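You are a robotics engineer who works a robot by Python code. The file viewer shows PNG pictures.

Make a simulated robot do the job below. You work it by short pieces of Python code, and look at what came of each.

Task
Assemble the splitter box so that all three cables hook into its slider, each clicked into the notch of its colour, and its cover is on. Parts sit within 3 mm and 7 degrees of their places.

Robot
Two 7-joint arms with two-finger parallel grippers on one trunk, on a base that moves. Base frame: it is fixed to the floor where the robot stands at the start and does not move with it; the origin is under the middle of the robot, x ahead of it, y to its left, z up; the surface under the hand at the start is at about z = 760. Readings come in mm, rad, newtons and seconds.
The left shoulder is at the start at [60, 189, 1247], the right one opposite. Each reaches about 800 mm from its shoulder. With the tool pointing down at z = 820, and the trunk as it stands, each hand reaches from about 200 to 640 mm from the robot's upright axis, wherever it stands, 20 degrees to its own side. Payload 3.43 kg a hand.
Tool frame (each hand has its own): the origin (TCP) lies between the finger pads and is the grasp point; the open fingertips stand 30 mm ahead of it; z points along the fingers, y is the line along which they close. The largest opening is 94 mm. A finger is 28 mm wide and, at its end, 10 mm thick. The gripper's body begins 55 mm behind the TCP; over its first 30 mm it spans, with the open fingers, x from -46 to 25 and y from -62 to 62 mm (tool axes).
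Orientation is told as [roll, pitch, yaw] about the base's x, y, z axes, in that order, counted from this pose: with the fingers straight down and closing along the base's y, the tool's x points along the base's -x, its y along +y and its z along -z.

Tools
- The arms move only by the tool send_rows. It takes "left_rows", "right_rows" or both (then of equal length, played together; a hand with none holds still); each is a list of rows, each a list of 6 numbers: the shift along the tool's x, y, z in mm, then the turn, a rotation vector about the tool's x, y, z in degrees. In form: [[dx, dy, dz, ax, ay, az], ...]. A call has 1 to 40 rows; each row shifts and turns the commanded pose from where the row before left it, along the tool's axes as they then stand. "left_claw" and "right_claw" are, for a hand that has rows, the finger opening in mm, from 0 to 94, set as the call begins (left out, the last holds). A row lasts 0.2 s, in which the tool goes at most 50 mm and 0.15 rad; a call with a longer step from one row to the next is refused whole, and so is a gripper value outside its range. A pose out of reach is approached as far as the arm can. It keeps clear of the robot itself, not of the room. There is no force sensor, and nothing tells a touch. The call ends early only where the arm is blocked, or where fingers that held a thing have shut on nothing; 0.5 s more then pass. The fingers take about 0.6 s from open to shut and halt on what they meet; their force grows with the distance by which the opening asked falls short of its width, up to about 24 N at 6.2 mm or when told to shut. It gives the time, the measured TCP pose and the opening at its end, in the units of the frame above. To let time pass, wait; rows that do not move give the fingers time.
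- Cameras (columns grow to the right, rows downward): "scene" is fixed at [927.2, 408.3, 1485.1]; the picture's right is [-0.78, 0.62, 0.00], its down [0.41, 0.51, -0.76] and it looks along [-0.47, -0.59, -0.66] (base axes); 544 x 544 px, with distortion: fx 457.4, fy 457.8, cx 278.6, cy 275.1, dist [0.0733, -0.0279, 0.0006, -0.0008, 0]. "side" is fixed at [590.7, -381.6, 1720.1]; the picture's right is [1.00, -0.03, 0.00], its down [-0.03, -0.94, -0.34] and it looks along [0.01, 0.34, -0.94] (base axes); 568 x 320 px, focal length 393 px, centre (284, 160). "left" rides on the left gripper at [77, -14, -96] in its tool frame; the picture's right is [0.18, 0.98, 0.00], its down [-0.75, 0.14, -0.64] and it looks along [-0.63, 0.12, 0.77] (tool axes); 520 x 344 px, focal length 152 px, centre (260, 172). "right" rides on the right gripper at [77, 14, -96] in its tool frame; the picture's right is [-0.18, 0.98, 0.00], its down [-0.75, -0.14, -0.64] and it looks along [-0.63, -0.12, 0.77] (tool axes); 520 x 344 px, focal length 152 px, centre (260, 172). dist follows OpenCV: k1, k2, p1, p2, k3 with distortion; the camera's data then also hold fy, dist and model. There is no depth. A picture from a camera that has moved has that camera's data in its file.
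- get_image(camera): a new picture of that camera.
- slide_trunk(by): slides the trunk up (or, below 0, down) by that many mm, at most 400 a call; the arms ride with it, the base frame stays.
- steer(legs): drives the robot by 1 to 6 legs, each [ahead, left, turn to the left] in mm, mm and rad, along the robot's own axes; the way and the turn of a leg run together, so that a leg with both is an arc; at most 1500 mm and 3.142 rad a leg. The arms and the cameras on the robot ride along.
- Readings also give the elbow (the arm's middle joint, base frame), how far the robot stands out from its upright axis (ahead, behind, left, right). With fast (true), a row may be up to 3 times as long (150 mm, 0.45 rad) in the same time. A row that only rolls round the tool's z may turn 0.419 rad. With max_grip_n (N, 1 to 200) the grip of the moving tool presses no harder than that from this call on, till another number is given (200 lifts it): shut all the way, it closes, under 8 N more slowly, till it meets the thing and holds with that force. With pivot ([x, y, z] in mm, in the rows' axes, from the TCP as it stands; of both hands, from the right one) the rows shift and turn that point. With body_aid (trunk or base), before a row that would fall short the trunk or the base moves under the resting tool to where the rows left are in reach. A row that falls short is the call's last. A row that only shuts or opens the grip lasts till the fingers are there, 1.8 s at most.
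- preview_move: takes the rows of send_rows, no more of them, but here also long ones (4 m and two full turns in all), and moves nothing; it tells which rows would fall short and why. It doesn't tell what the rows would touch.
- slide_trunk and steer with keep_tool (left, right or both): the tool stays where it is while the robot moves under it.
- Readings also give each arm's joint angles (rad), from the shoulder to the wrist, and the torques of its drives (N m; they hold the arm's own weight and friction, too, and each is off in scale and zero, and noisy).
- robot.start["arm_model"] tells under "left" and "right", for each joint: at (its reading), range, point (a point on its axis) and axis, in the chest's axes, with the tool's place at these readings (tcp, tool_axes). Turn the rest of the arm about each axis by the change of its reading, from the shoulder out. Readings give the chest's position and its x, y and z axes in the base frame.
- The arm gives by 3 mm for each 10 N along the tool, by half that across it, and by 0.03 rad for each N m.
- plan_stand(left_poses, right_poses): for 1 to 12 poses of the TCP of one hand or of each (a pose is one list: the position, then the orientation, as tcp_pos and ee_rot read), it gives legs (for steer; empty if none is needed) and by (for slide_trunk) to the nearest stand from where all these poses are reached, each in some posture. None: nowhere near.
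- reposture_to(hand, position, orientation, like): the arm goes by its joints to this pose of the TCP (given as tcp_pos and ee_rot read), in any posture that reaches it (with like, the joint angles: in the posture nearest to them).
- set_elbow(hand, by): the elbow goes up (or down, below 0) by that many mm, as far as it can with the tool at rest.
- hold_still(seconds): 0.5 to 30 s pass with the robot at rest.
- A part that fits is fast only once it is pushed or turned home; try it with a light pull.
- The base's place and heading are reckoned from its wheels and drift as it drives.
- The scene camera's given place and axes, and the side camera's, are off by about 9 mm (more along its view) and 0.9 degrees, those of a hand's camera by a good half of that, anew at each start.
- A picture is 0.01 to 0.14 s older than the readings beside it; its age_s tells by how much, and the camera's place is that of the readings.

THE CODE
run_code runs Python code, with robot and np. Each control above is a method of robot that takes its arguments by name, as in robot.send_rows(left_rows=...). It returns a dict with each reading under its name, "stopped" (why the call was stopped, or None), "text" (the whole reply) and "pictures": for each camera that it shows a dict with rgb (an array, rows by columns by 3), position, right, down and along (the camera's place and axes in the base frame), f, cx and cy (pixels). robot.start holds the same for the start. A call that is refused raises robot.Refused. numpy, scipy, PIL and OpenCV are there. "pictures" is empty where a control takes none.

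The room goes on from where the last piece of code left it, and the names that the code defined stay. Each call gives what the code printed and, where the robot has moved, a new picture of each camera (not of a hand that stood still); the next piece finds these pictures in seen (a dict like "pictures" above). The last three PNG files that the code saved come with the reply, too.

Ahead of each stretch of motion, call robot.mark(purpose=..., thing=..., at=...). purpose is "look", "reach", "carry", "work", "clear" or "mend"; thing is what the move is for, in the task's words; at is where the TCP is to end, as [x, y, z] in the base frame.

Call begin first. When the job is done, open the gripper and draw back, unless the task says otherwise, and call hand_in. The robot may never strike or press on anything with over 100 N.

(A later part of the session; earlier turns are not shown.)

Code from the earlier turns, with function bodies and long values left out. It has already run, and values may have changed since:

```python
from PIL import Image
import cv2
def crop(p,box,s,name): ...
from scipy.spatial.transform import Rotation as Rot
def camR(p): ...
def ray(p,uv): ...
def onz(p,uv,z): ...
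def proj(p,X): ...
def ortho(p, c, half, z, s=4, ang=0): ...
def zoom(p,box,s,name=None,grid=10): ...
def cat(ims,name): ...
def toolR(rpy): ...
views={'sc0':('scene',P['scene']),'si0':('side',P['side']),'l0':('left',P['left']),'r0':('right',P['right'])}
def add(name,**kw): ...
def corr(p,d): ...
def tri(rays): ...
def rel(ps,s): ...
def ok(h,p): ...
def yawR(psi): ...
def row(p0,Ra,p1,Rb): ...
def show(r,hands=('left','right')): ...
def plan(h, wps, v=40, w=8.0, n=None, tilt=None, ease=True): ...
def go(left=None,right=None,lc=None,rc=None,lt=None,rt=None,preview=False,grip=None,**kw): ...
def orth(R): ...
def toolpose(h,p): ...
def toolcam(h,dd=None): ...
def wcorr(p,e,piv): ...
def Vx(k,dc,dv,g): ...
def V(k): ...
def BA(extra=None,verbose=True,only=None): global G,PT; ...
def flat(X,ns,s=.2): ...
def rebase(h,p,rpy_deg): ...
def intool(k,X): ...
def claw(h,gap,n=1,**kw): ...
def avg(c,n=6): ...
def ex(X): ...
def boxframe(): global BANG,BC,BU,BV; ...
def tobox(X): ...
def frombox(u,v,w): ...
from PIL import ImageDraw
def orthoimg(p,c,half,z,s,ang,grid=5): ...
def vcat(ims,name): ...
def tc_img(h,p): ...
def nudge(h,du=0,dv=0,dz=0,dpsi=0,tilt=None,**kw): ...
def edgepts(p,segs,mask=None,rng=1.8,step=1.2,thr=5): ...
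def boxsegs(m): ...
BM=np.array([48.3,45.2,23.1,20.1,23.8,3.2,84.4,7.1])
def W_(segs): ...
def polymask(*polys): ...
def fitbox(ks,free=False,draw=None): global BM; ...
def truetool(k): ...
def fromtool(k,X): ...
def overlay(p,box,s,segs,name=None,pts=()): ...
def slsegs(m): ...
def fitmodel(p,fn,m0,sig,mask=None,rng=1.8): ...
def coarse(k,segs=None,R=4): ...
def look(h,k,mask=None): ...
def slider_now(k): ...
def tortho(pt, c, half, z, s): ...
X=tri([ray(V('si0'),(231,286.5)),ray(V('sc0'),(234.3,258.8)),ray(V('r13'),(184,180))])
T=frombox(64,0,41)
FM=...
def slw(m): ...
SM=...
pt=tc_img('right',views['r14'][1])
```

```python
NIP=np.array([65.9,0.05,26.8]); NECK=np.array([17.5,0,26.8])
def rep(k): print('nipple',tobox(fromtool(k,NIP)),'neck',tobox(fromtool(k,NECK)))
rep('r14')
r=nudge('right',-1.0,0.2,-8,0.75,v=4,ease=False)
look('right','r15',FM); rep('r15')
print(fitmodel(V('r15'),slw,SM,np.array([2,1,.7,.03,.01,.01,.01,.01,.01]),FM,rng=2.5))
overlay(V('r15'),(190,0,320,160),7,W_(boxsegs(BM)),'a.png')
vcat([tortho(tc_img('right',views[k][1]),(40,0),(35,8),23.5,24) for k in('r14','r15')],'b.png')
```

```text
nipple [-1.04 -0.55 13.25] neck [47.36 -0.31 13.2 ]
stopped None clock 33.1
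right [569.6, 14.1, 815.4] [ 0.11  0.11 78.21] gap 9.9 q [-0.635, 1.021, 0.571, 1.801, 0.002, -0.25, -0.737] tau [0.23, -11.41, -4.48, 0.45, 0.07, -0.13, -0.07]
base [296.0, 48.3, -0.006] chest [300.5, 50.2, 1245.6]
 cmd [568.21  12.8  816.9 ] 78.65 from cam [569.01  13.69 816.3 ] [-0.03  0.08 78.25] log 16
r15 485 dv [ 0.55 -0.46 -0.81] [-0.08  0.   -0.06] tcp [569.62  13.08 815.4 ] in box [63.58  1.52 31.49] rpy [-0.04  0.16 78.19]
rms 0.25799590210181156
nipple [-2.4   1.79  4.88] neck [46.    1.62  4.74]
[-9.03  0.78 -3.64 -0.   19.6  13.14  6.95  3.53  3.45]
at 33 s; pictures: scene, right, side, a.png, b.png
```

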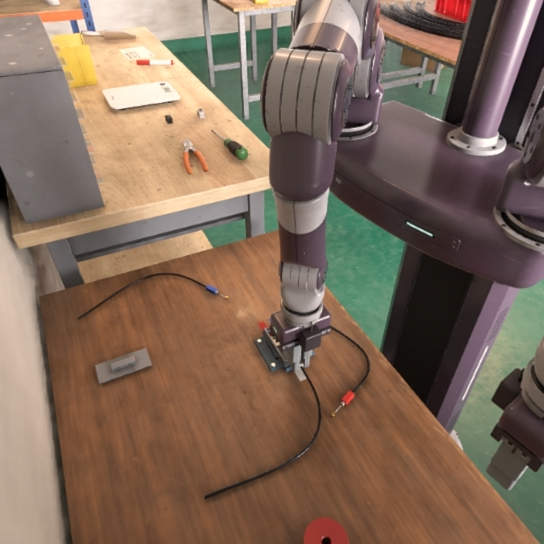

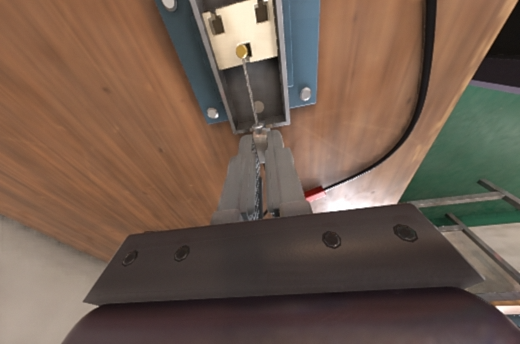

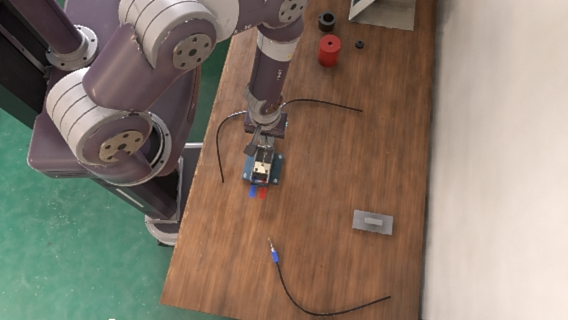

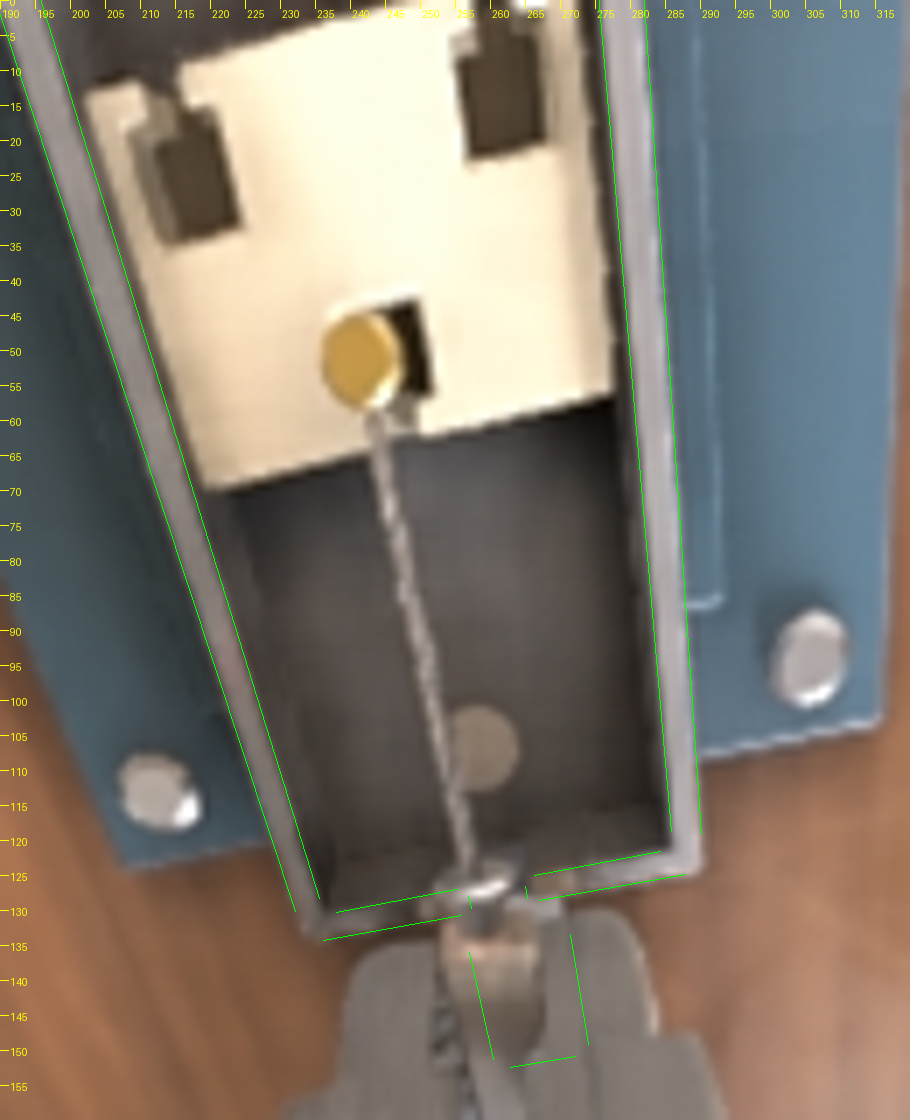

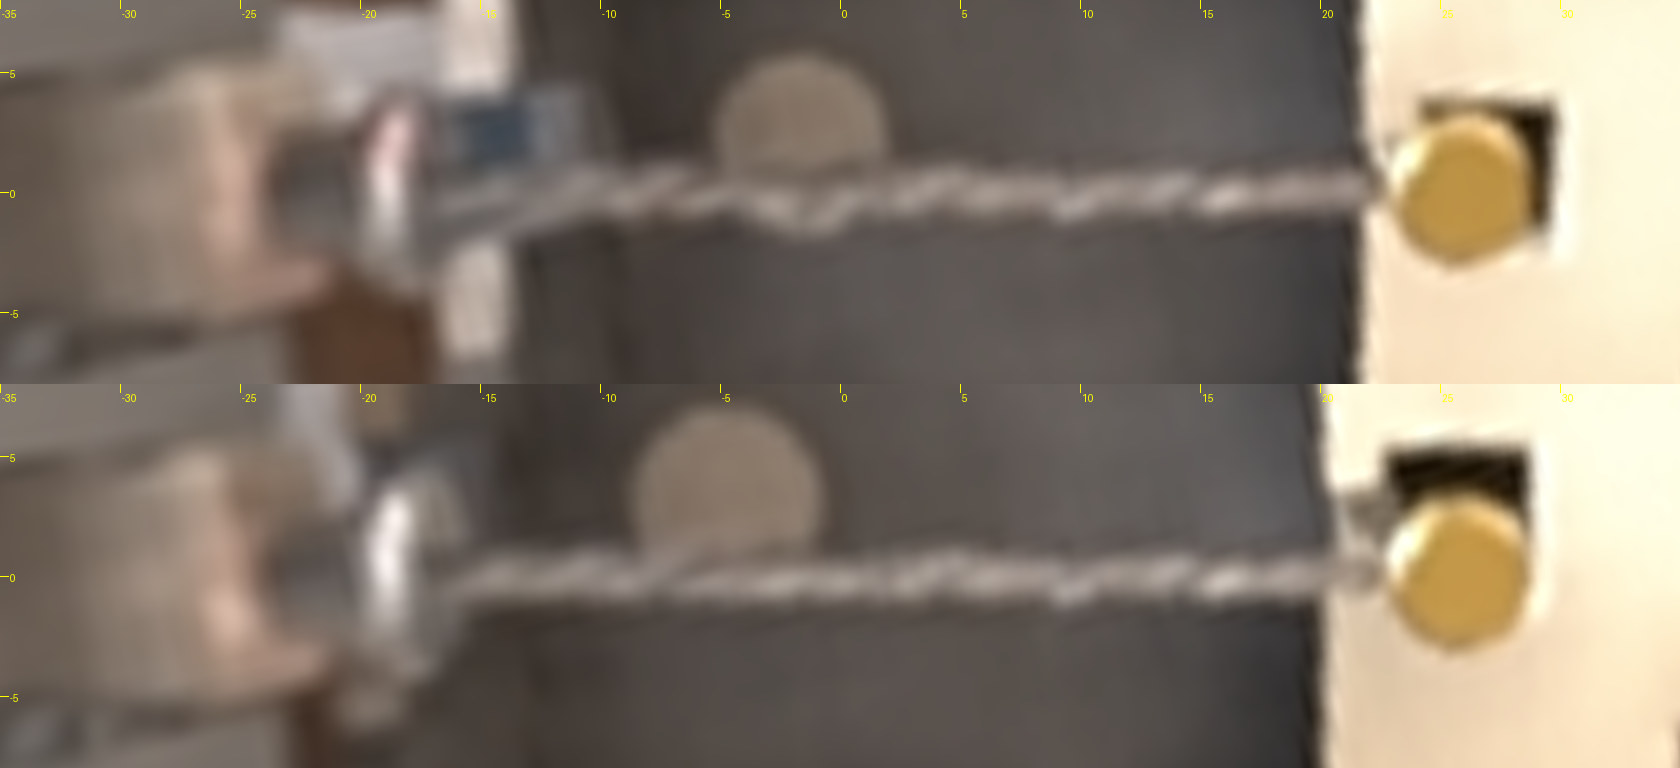

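```python
r=nudge('right',0.4,-1.4,0,0.1)
look('right','r16',FM); rep('r16')
overlay(V('r16'),(190,0,320,160),7,W_(boxsegs(BM)),'a.png')
vcat([tortho(tc_img('right',views[k][1]),(40,0),(35,8),23.5,24) for k in('r15','r16')],'b.png')
```

```text
stopped None clock 33.8
right [567.5, 15.6, 814.2] [ 0.    0.23 78.21] gap 9.9 q [-0.642, 1.023, 0.571, 1.799, 0.005, -0.251, -0.731] tau [0.41, -11.84, -4.26, 0.59, -0.07, -0.05, -0.01]
base [296.0, 48.3, -0.006] chest [300.5, 50.3, 1245.6]
 cmd [566.92  13.48 816.9 ] 78.75 from cam [567.99  13.83 815.88] [ 0.02  0.16 78.34] log 17
r16 505 dv [ 0.18  0.84 -1.15] [-0.07  0.01 -0.13] tcp [568.3   14.51 814.65] in box [64.7  -0.07 30.75] rpy [ 0.02  0.23 78.2 ]
rms 0.2547815727930727
nipple [-1.31  0.2   4.21] neck [47.09  0.01  4.02]
at 34 s; pictures: scene, side, a.png, b.png
```

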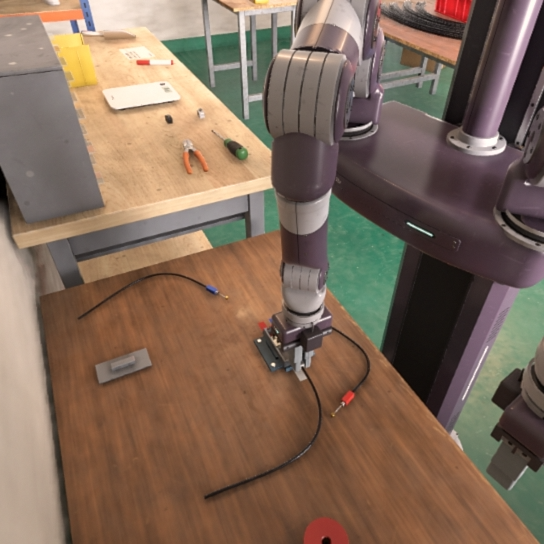

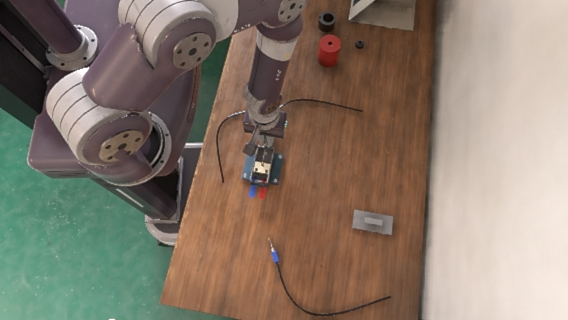

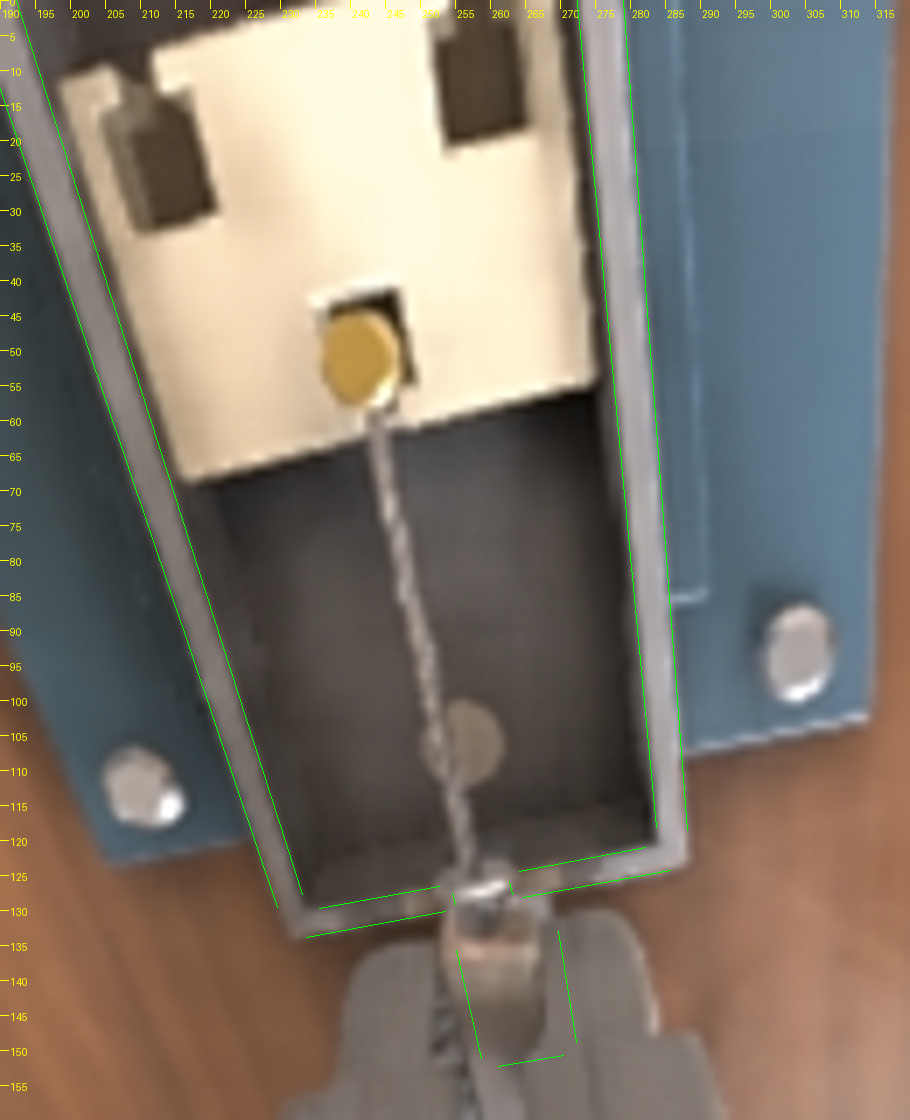

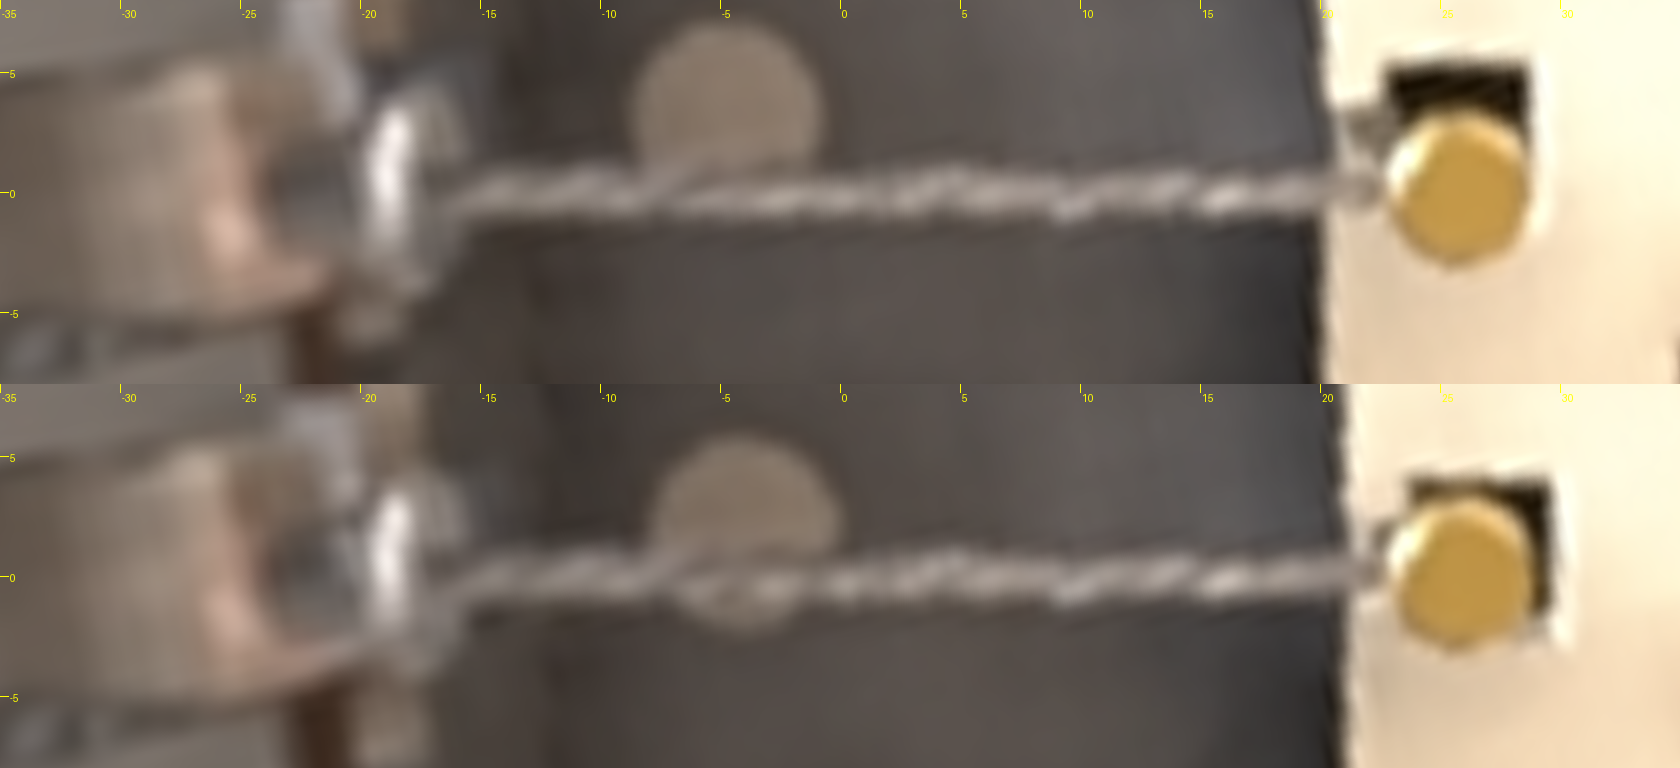

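```python
r=nudge('right',-0.7,0.05,-3.7,0.3,v=2,ease=False)
look('right','r17',FM); rep('r17')
overlay(V('r17'),(190,0,320,160),7,W_(boxsegs(BM)),'a.png')
vcat([tortho(tc_img('right',views[k][1]),(40,0),(35,8),23.5,24) for k in('r16','r17')],'b.png')
```

```text
stopped None clock 34.4
right [567.0, 14.1, 810.9] [ 0.11  0.23 78.67] gap 9.9 q [-0.641, 1.033, 0.572, 1.792, 0.003, -0.253, -0.742] tau [0.23, -11.46, -4.18, 0.61, -0.03, 0.03, 0.03]
base [296.0, 48.3, -0.006] chest [300.5, 50.3, 1245.6]
 cmd [566.82  12.78 813.2 ] 79.05 from cam [568.06  12.97 811.96] [-0.01  0.18 78.71] log 18
r17 518 dv [-0.19  0.69 -0.29] [-0.09  0.02 -0.02] tcp [567.87  13.52 811.56] in box [63.63 -0.28 27.65] rpy [-0.    0.28 78.68]
rms 0.24633226493058427
nipple [-2.39  0.55  1.17] neck [46.01 -0.05  0.94]
at 34 s; pictures: scene, right, side, a.png, b.png
```

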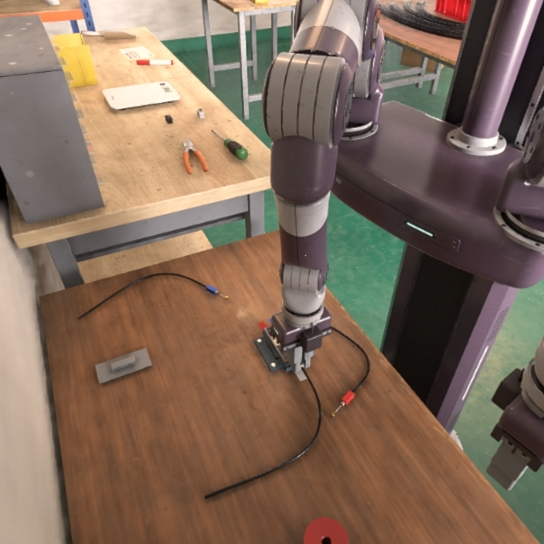

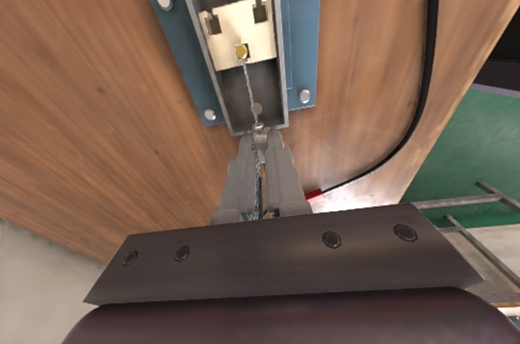

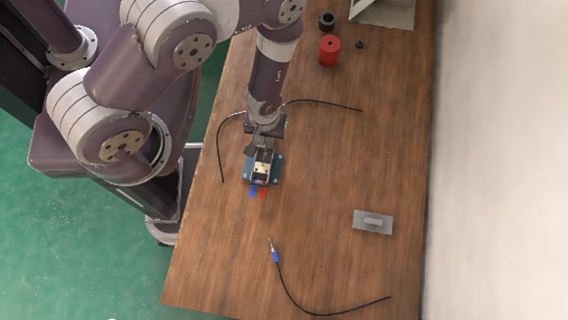

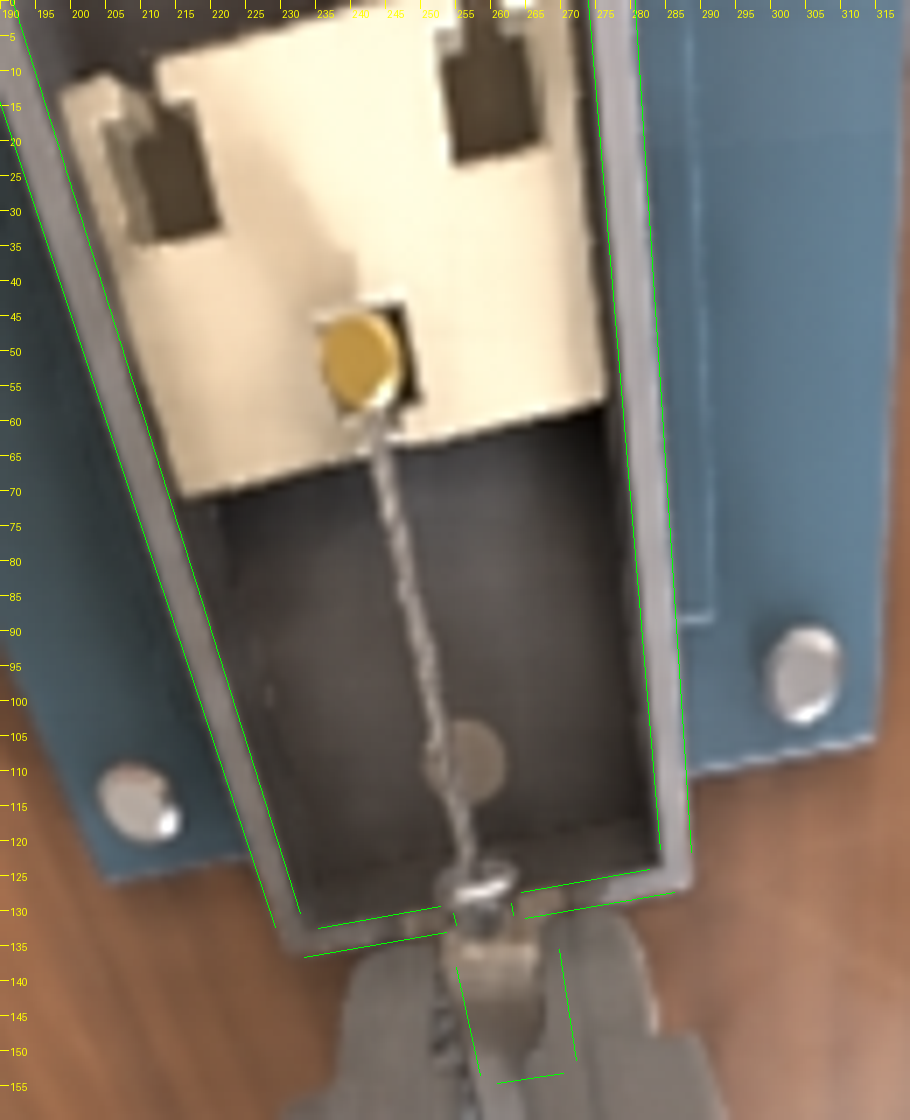

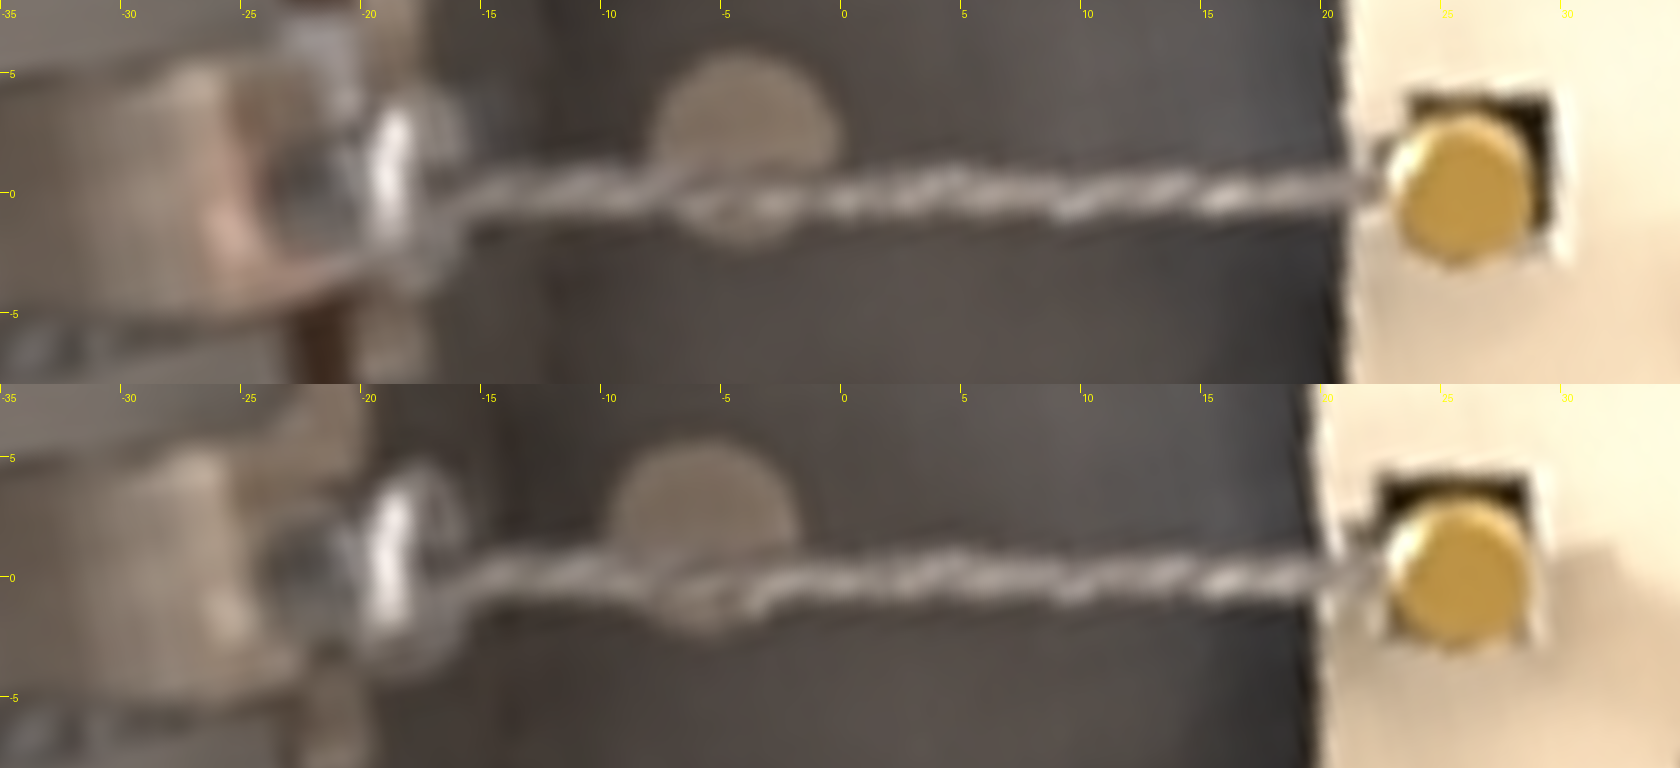

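```python
robot.mark(purpose='work',thing='white cable',at=[568,13.5,803])
r=nudge('right',0.1,0,-7.5,0,v=2.5,ease=False)
look('right','r18',FM); rep('r18')
overlay(V('r18'),(190,0,320,160),7,W_(boxsegs(BM)),'a.png')
vcat([tortho(tc_img('right',views[k][1]),(40,0),(35,8),23.5,24) for k in('r17','r18')],'b.png')
```

```text
stopped None clock 35.5
right [568.9, 15.1, 803.1] [ 0.    0.23 78.67] gap 9.9 q [-0.639, 1.061, 0.574, 1.765, 0.005, -0.257, -0.744] tau [-0.13, -11.35, -3.93, 0.69, -0.03, 0.05, 0.0]
base [295.9, 48.3, -0.006] chest [300.4, 50.4, 1245.6]
 cmd [566.84  12.88 805.7 ] 79.05 from cam [567.77  14.76 805.12] [ 0.06  0.19 78.68] log 19
r18 556 dv [ 0.24 -0.92 -2.01] [-0.08 -0.   -0.02] tcp [568.04  13.71 803.02] in box [63.86 -0.16 19.12] rpy [ 0.05  0.27 78.66]
rms 0.2984840107356516
nipple [-2.17  0.63 -7.37] neck [46.23  0.05 -7.6 ]
at 36 s; pictures: scene, right, side, a.png, b.png
```

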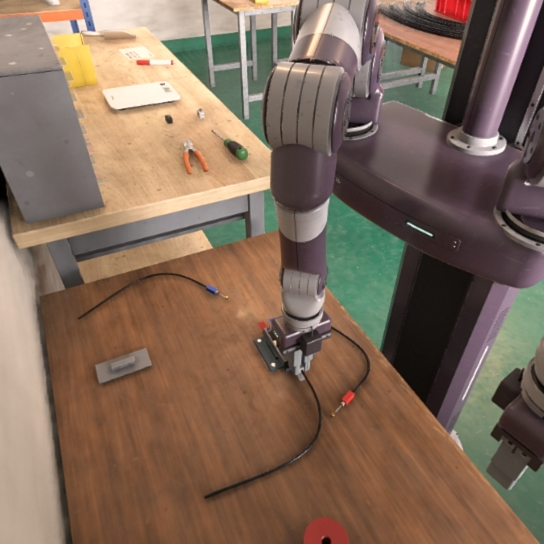

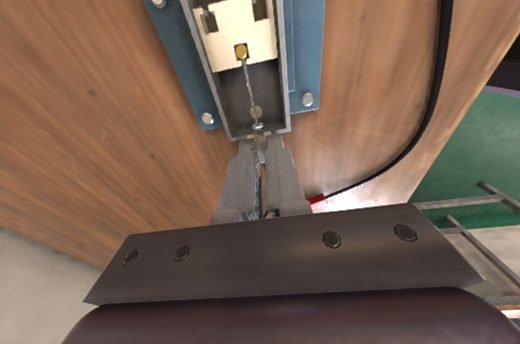

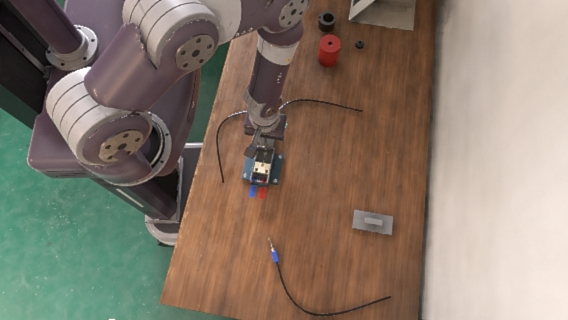

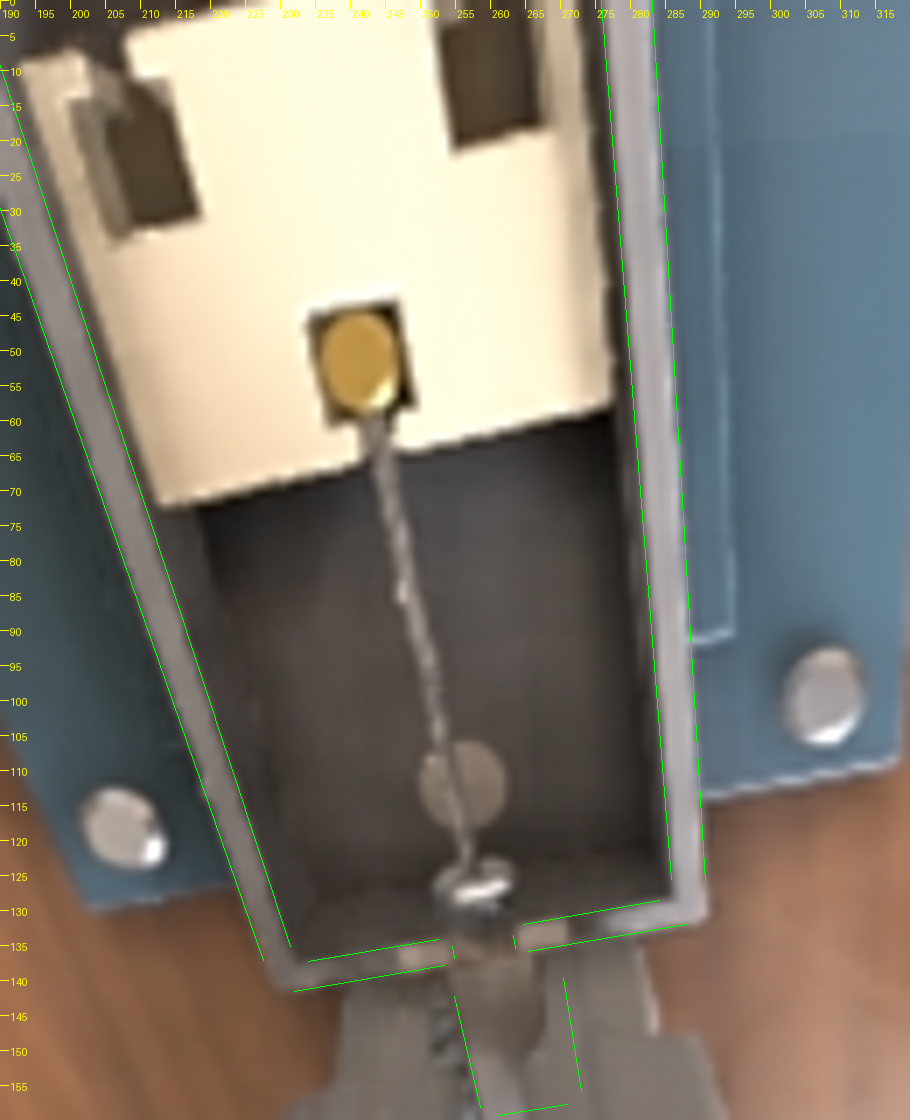

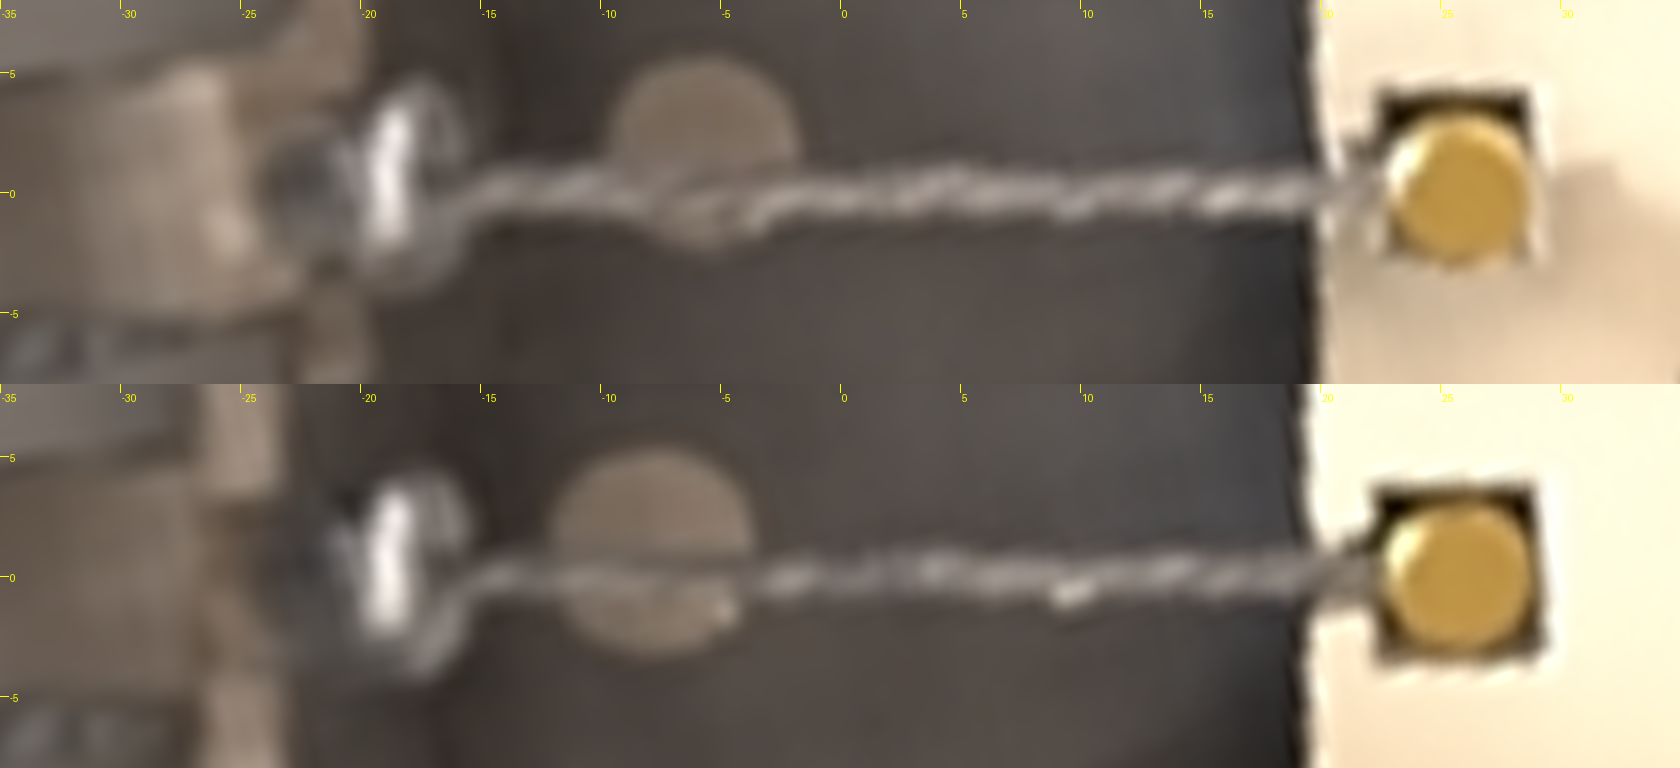

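```python
r=nudge('right',0,0,-4,0,v=2,ease=False)
look('right','r19',FM); rep('r19')
overlay(V('r19'),(190,0,320,160),7,W_(boxsegs(BM)),'a.png')
vcat([tortho(tc_img('right',views[k][1]),(40,0),(35,8),23.5,24) for k in('r18','r19')],'b.png')
```

```text
stopped None clock 36.4
right [568.4, 15.0, 802.7] [-0.11  0.23 78.55] gap 9.9 q [-0.641, 1.065, 0.574, 1.761, 0.014, -0.257, -0.749] tau [0.29, -7.1, -2.28, 0.06, 0.09, 0.32, -0.14]
base [296.0, 48.3, -0.006] chest [300.6, 49.8, 1245.4]
 cmd [566.84  12.88 801.7 ] 79.05 from cam [567.06  14.18 803.38] [-0.15  0.19 78.65] log 20
r19 572 dv [ 0.8  -0.09 -0.78] [-0.04  0.    0.03] tcp [567.83  14.04 802.56] in box [64.14 -0.43 18.66] rpy [-0.15  0.23 78.68]
rms 0.27037676902824126
nipple [-1.86  0.46 -7.88] neck [46.54 -0.13 -8.07]
at 36 s; pictures: scene, side, a.png, b.png
```

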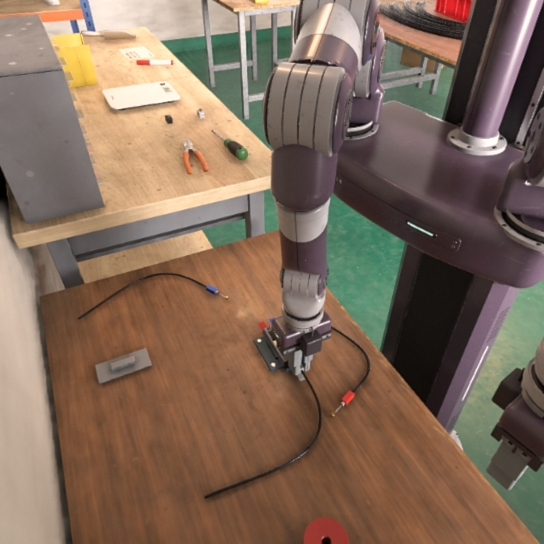

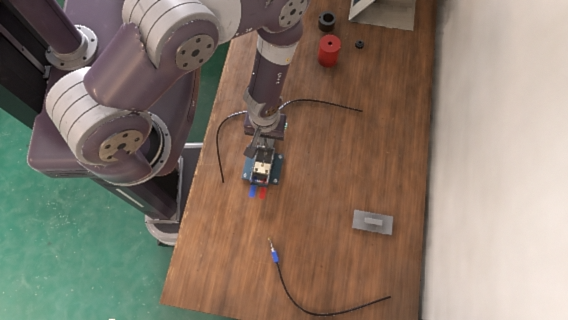

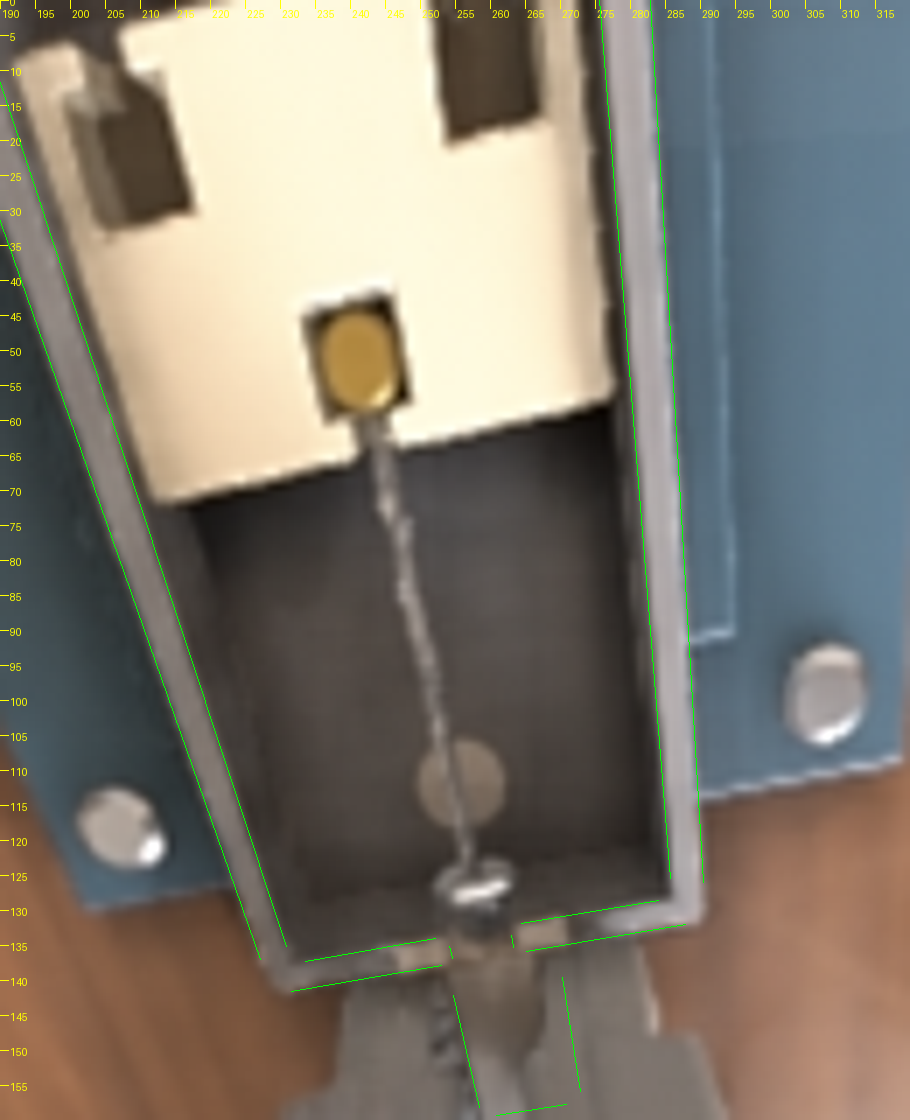

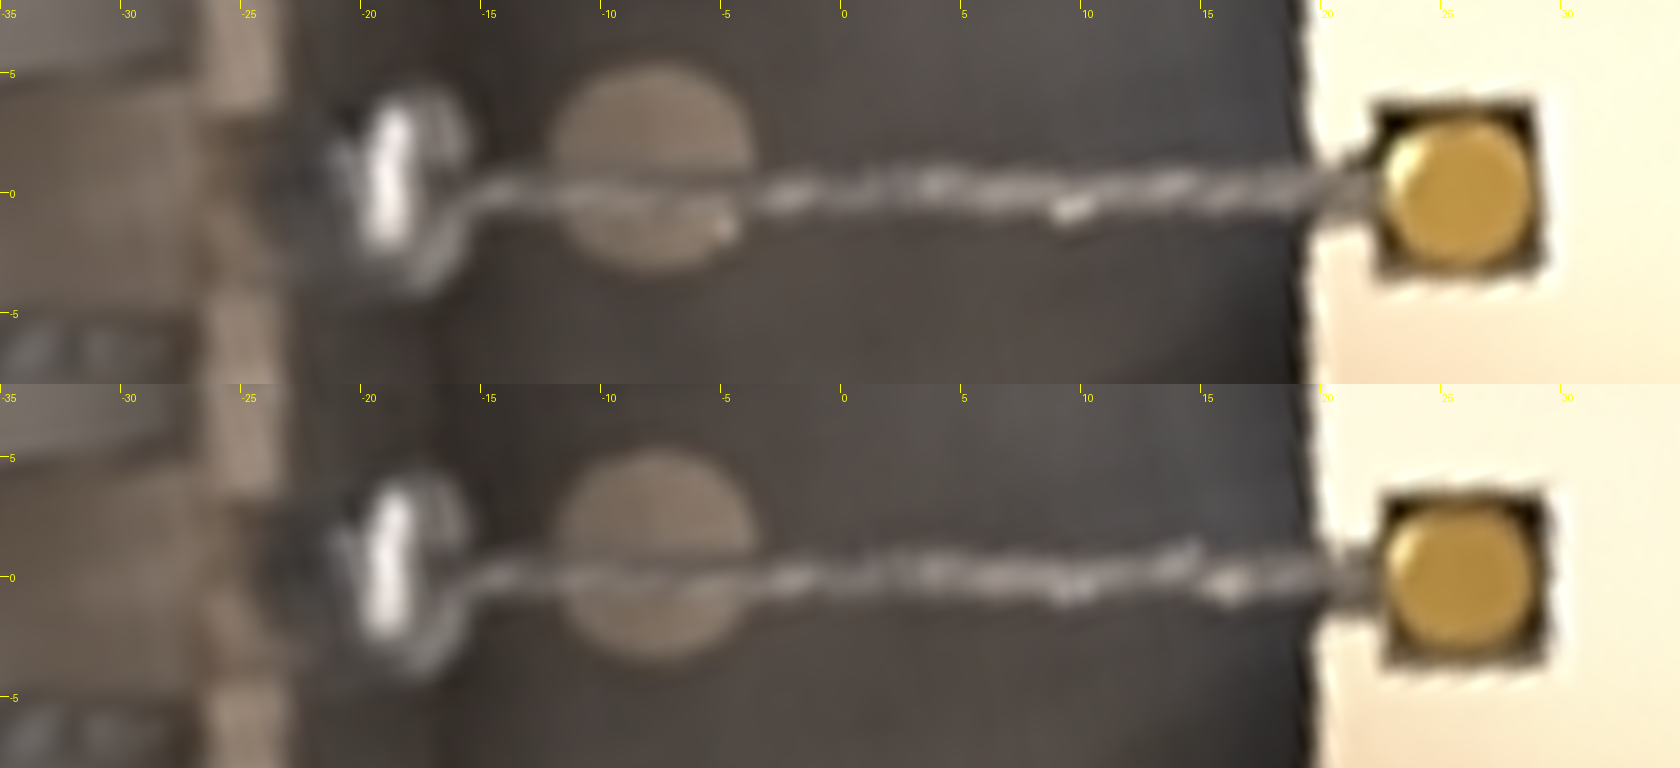

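```python
def wallimg(k,u,half=(24,14),wc=-10,s=16):
    p=V(k); vs=np.arange(-half[0],half[0],1/s); ws=np.arange(wc+half[1],wc-half[1],-1/s); gv,gw=np.meshgrid(vs,ws)
    X=BC+u*BU+gv[...,None]*BV+gw[...,None]*np.array([0,0,1.]); uv=proj(p,X.reshape(-1,3)).reshape(gv.shape+(2,)).astype(np.float32)
    a=cv2.remap(p['rgb'],uv[...,0]-.5,uv[...,1]-.5,cv2.INTER_CUBIC); a=(255*(a/255.)**.7).astype(np.uint8); im=Image.fromarray(a); dr=ImageDraw.Draw(im)
    for w in range(int(wc-half[1]),int(wc+half[1]),2): y=(wc+half[1]-w)*s; dr.line([(0,y),(12,y)],fill='yellow'); dr.text((14,y-4),str(w),fill='yellow')
    return im
vcat([wallimg('r14',45.1),wallimg('r19',45.1)],'a.png')
vcat([wallimg('sc0',48.1),wallimg('r4',45.1)],'b.png')
for k in('r14','r5','r9'): coarse(k); fitbox([k])
print('block corner',tobox(tri([ray(V('r5'),(331.0,100.3)),ray(V('r9'),(341.7,103.8)),ray(V('sc0'),(306.2,361.3)),ray(V('l0'),(238.9,98.8))])))
```

```text
r14 463 dv [ 0.12 -0.42 -0.16] [-0.07  0.01 -0.05] tcp [568.15  14.74 823.88] in box [64.89 -0.26 39.98] rpy [-0.04  0.06 77.7 ]
rms 0.21856726750627684
r5 313 dv [-0.41 -0.17 -0.93] [-0.16 -0.14  0.03] tcp [552.01 -55.75 819.29] in box [-7.42 -1.29 35.39] rpy [  0.02   0.03 -12.2 ]
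rms 0.20667449347914754
r9 327 dv [ 0.15 -0.25 -0.51] [-0.09  0.34 -0.  ] tcp [553.68 -57.71 802.67] in box [-8.98  0.74 18.77] rpy [  0.06   0.34 -12.24]
rms 0.2383557569995607
block corner [ 54.1  -22.14 -16.1 ]
at 36 s; pictures: a.png, b.png
```

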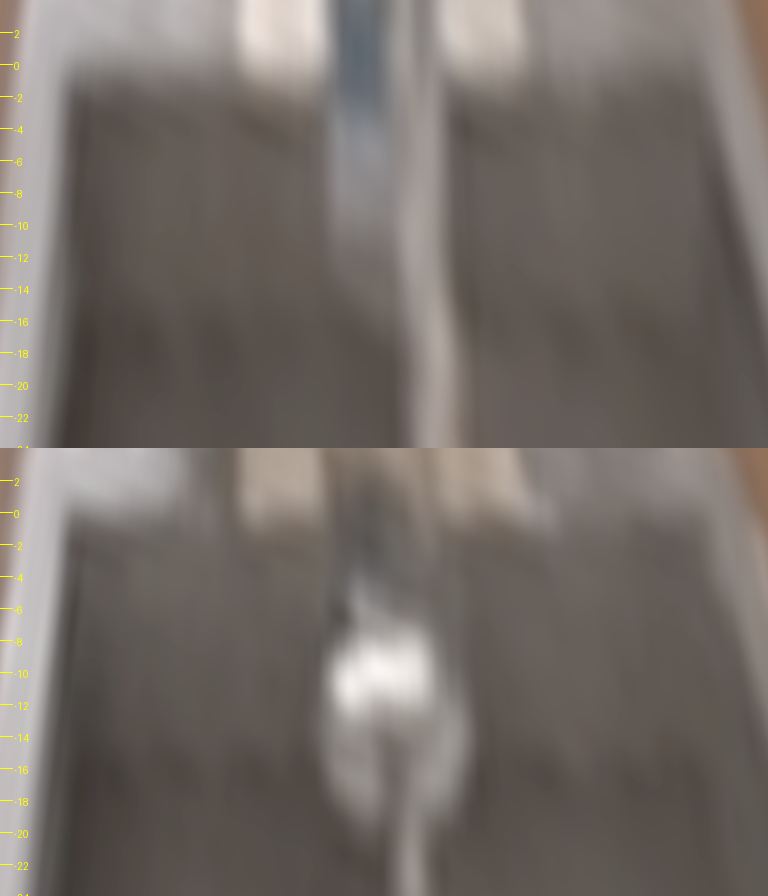

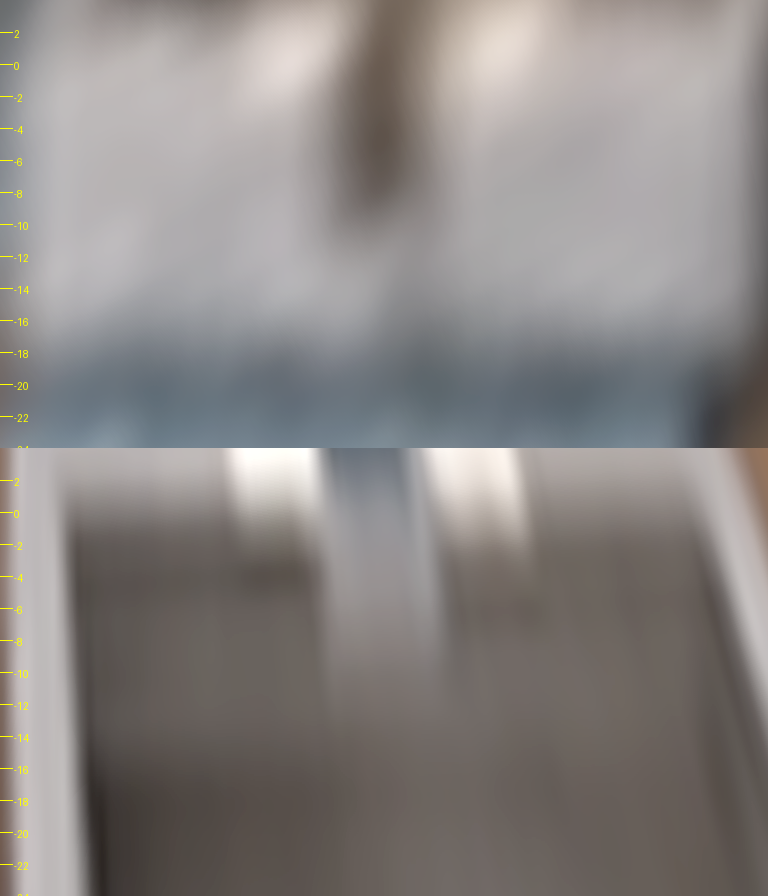

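```python
r=nudge('right',0,0,5.3,0,v=2.7,ease=False)
look('right','r20',FM); rep('r20')
vcat([tortho(tc_img('right',views[k][1]),(40,0),(35,8),23.5,24) for k in('r18','r19','r20')],'b.png')
```

```text
stopped None clock 37.1
right [567.8, 14.2, 804.2] [-0.06 -0.23 78.55] gap 9.9 q [-0.635, 1.054, 0.579, 1.772, -0.016, -0.269, -0.726] tau [0.56, -11.12, -3.72, 1.43, 0.04, 0.57, -0.02]
base [296.0, 48.3, -0.006] chest [300.7, 50.3, 1247.0]
 cmd [566.84  12.88 807.  ] 79.05 from cam [568.09  12.93 804.9 ] [ 0.05 -0.23 78.63] log 21
r20 573 dv [-0.15  1.41 -1.76] [-0.3   0.01  0.06] tcp [567.85  13.93 802.8 ] in box [64.04 -0.39 18.9 ] rpy [ 0.01  0.06 78.7 ]
rms 0.2772178674640025
nipple [-1.89  0.45 -7.83] neck [46.51 -0.15 -7.88]
at 37 s; pictures: scene, side, b.png
```

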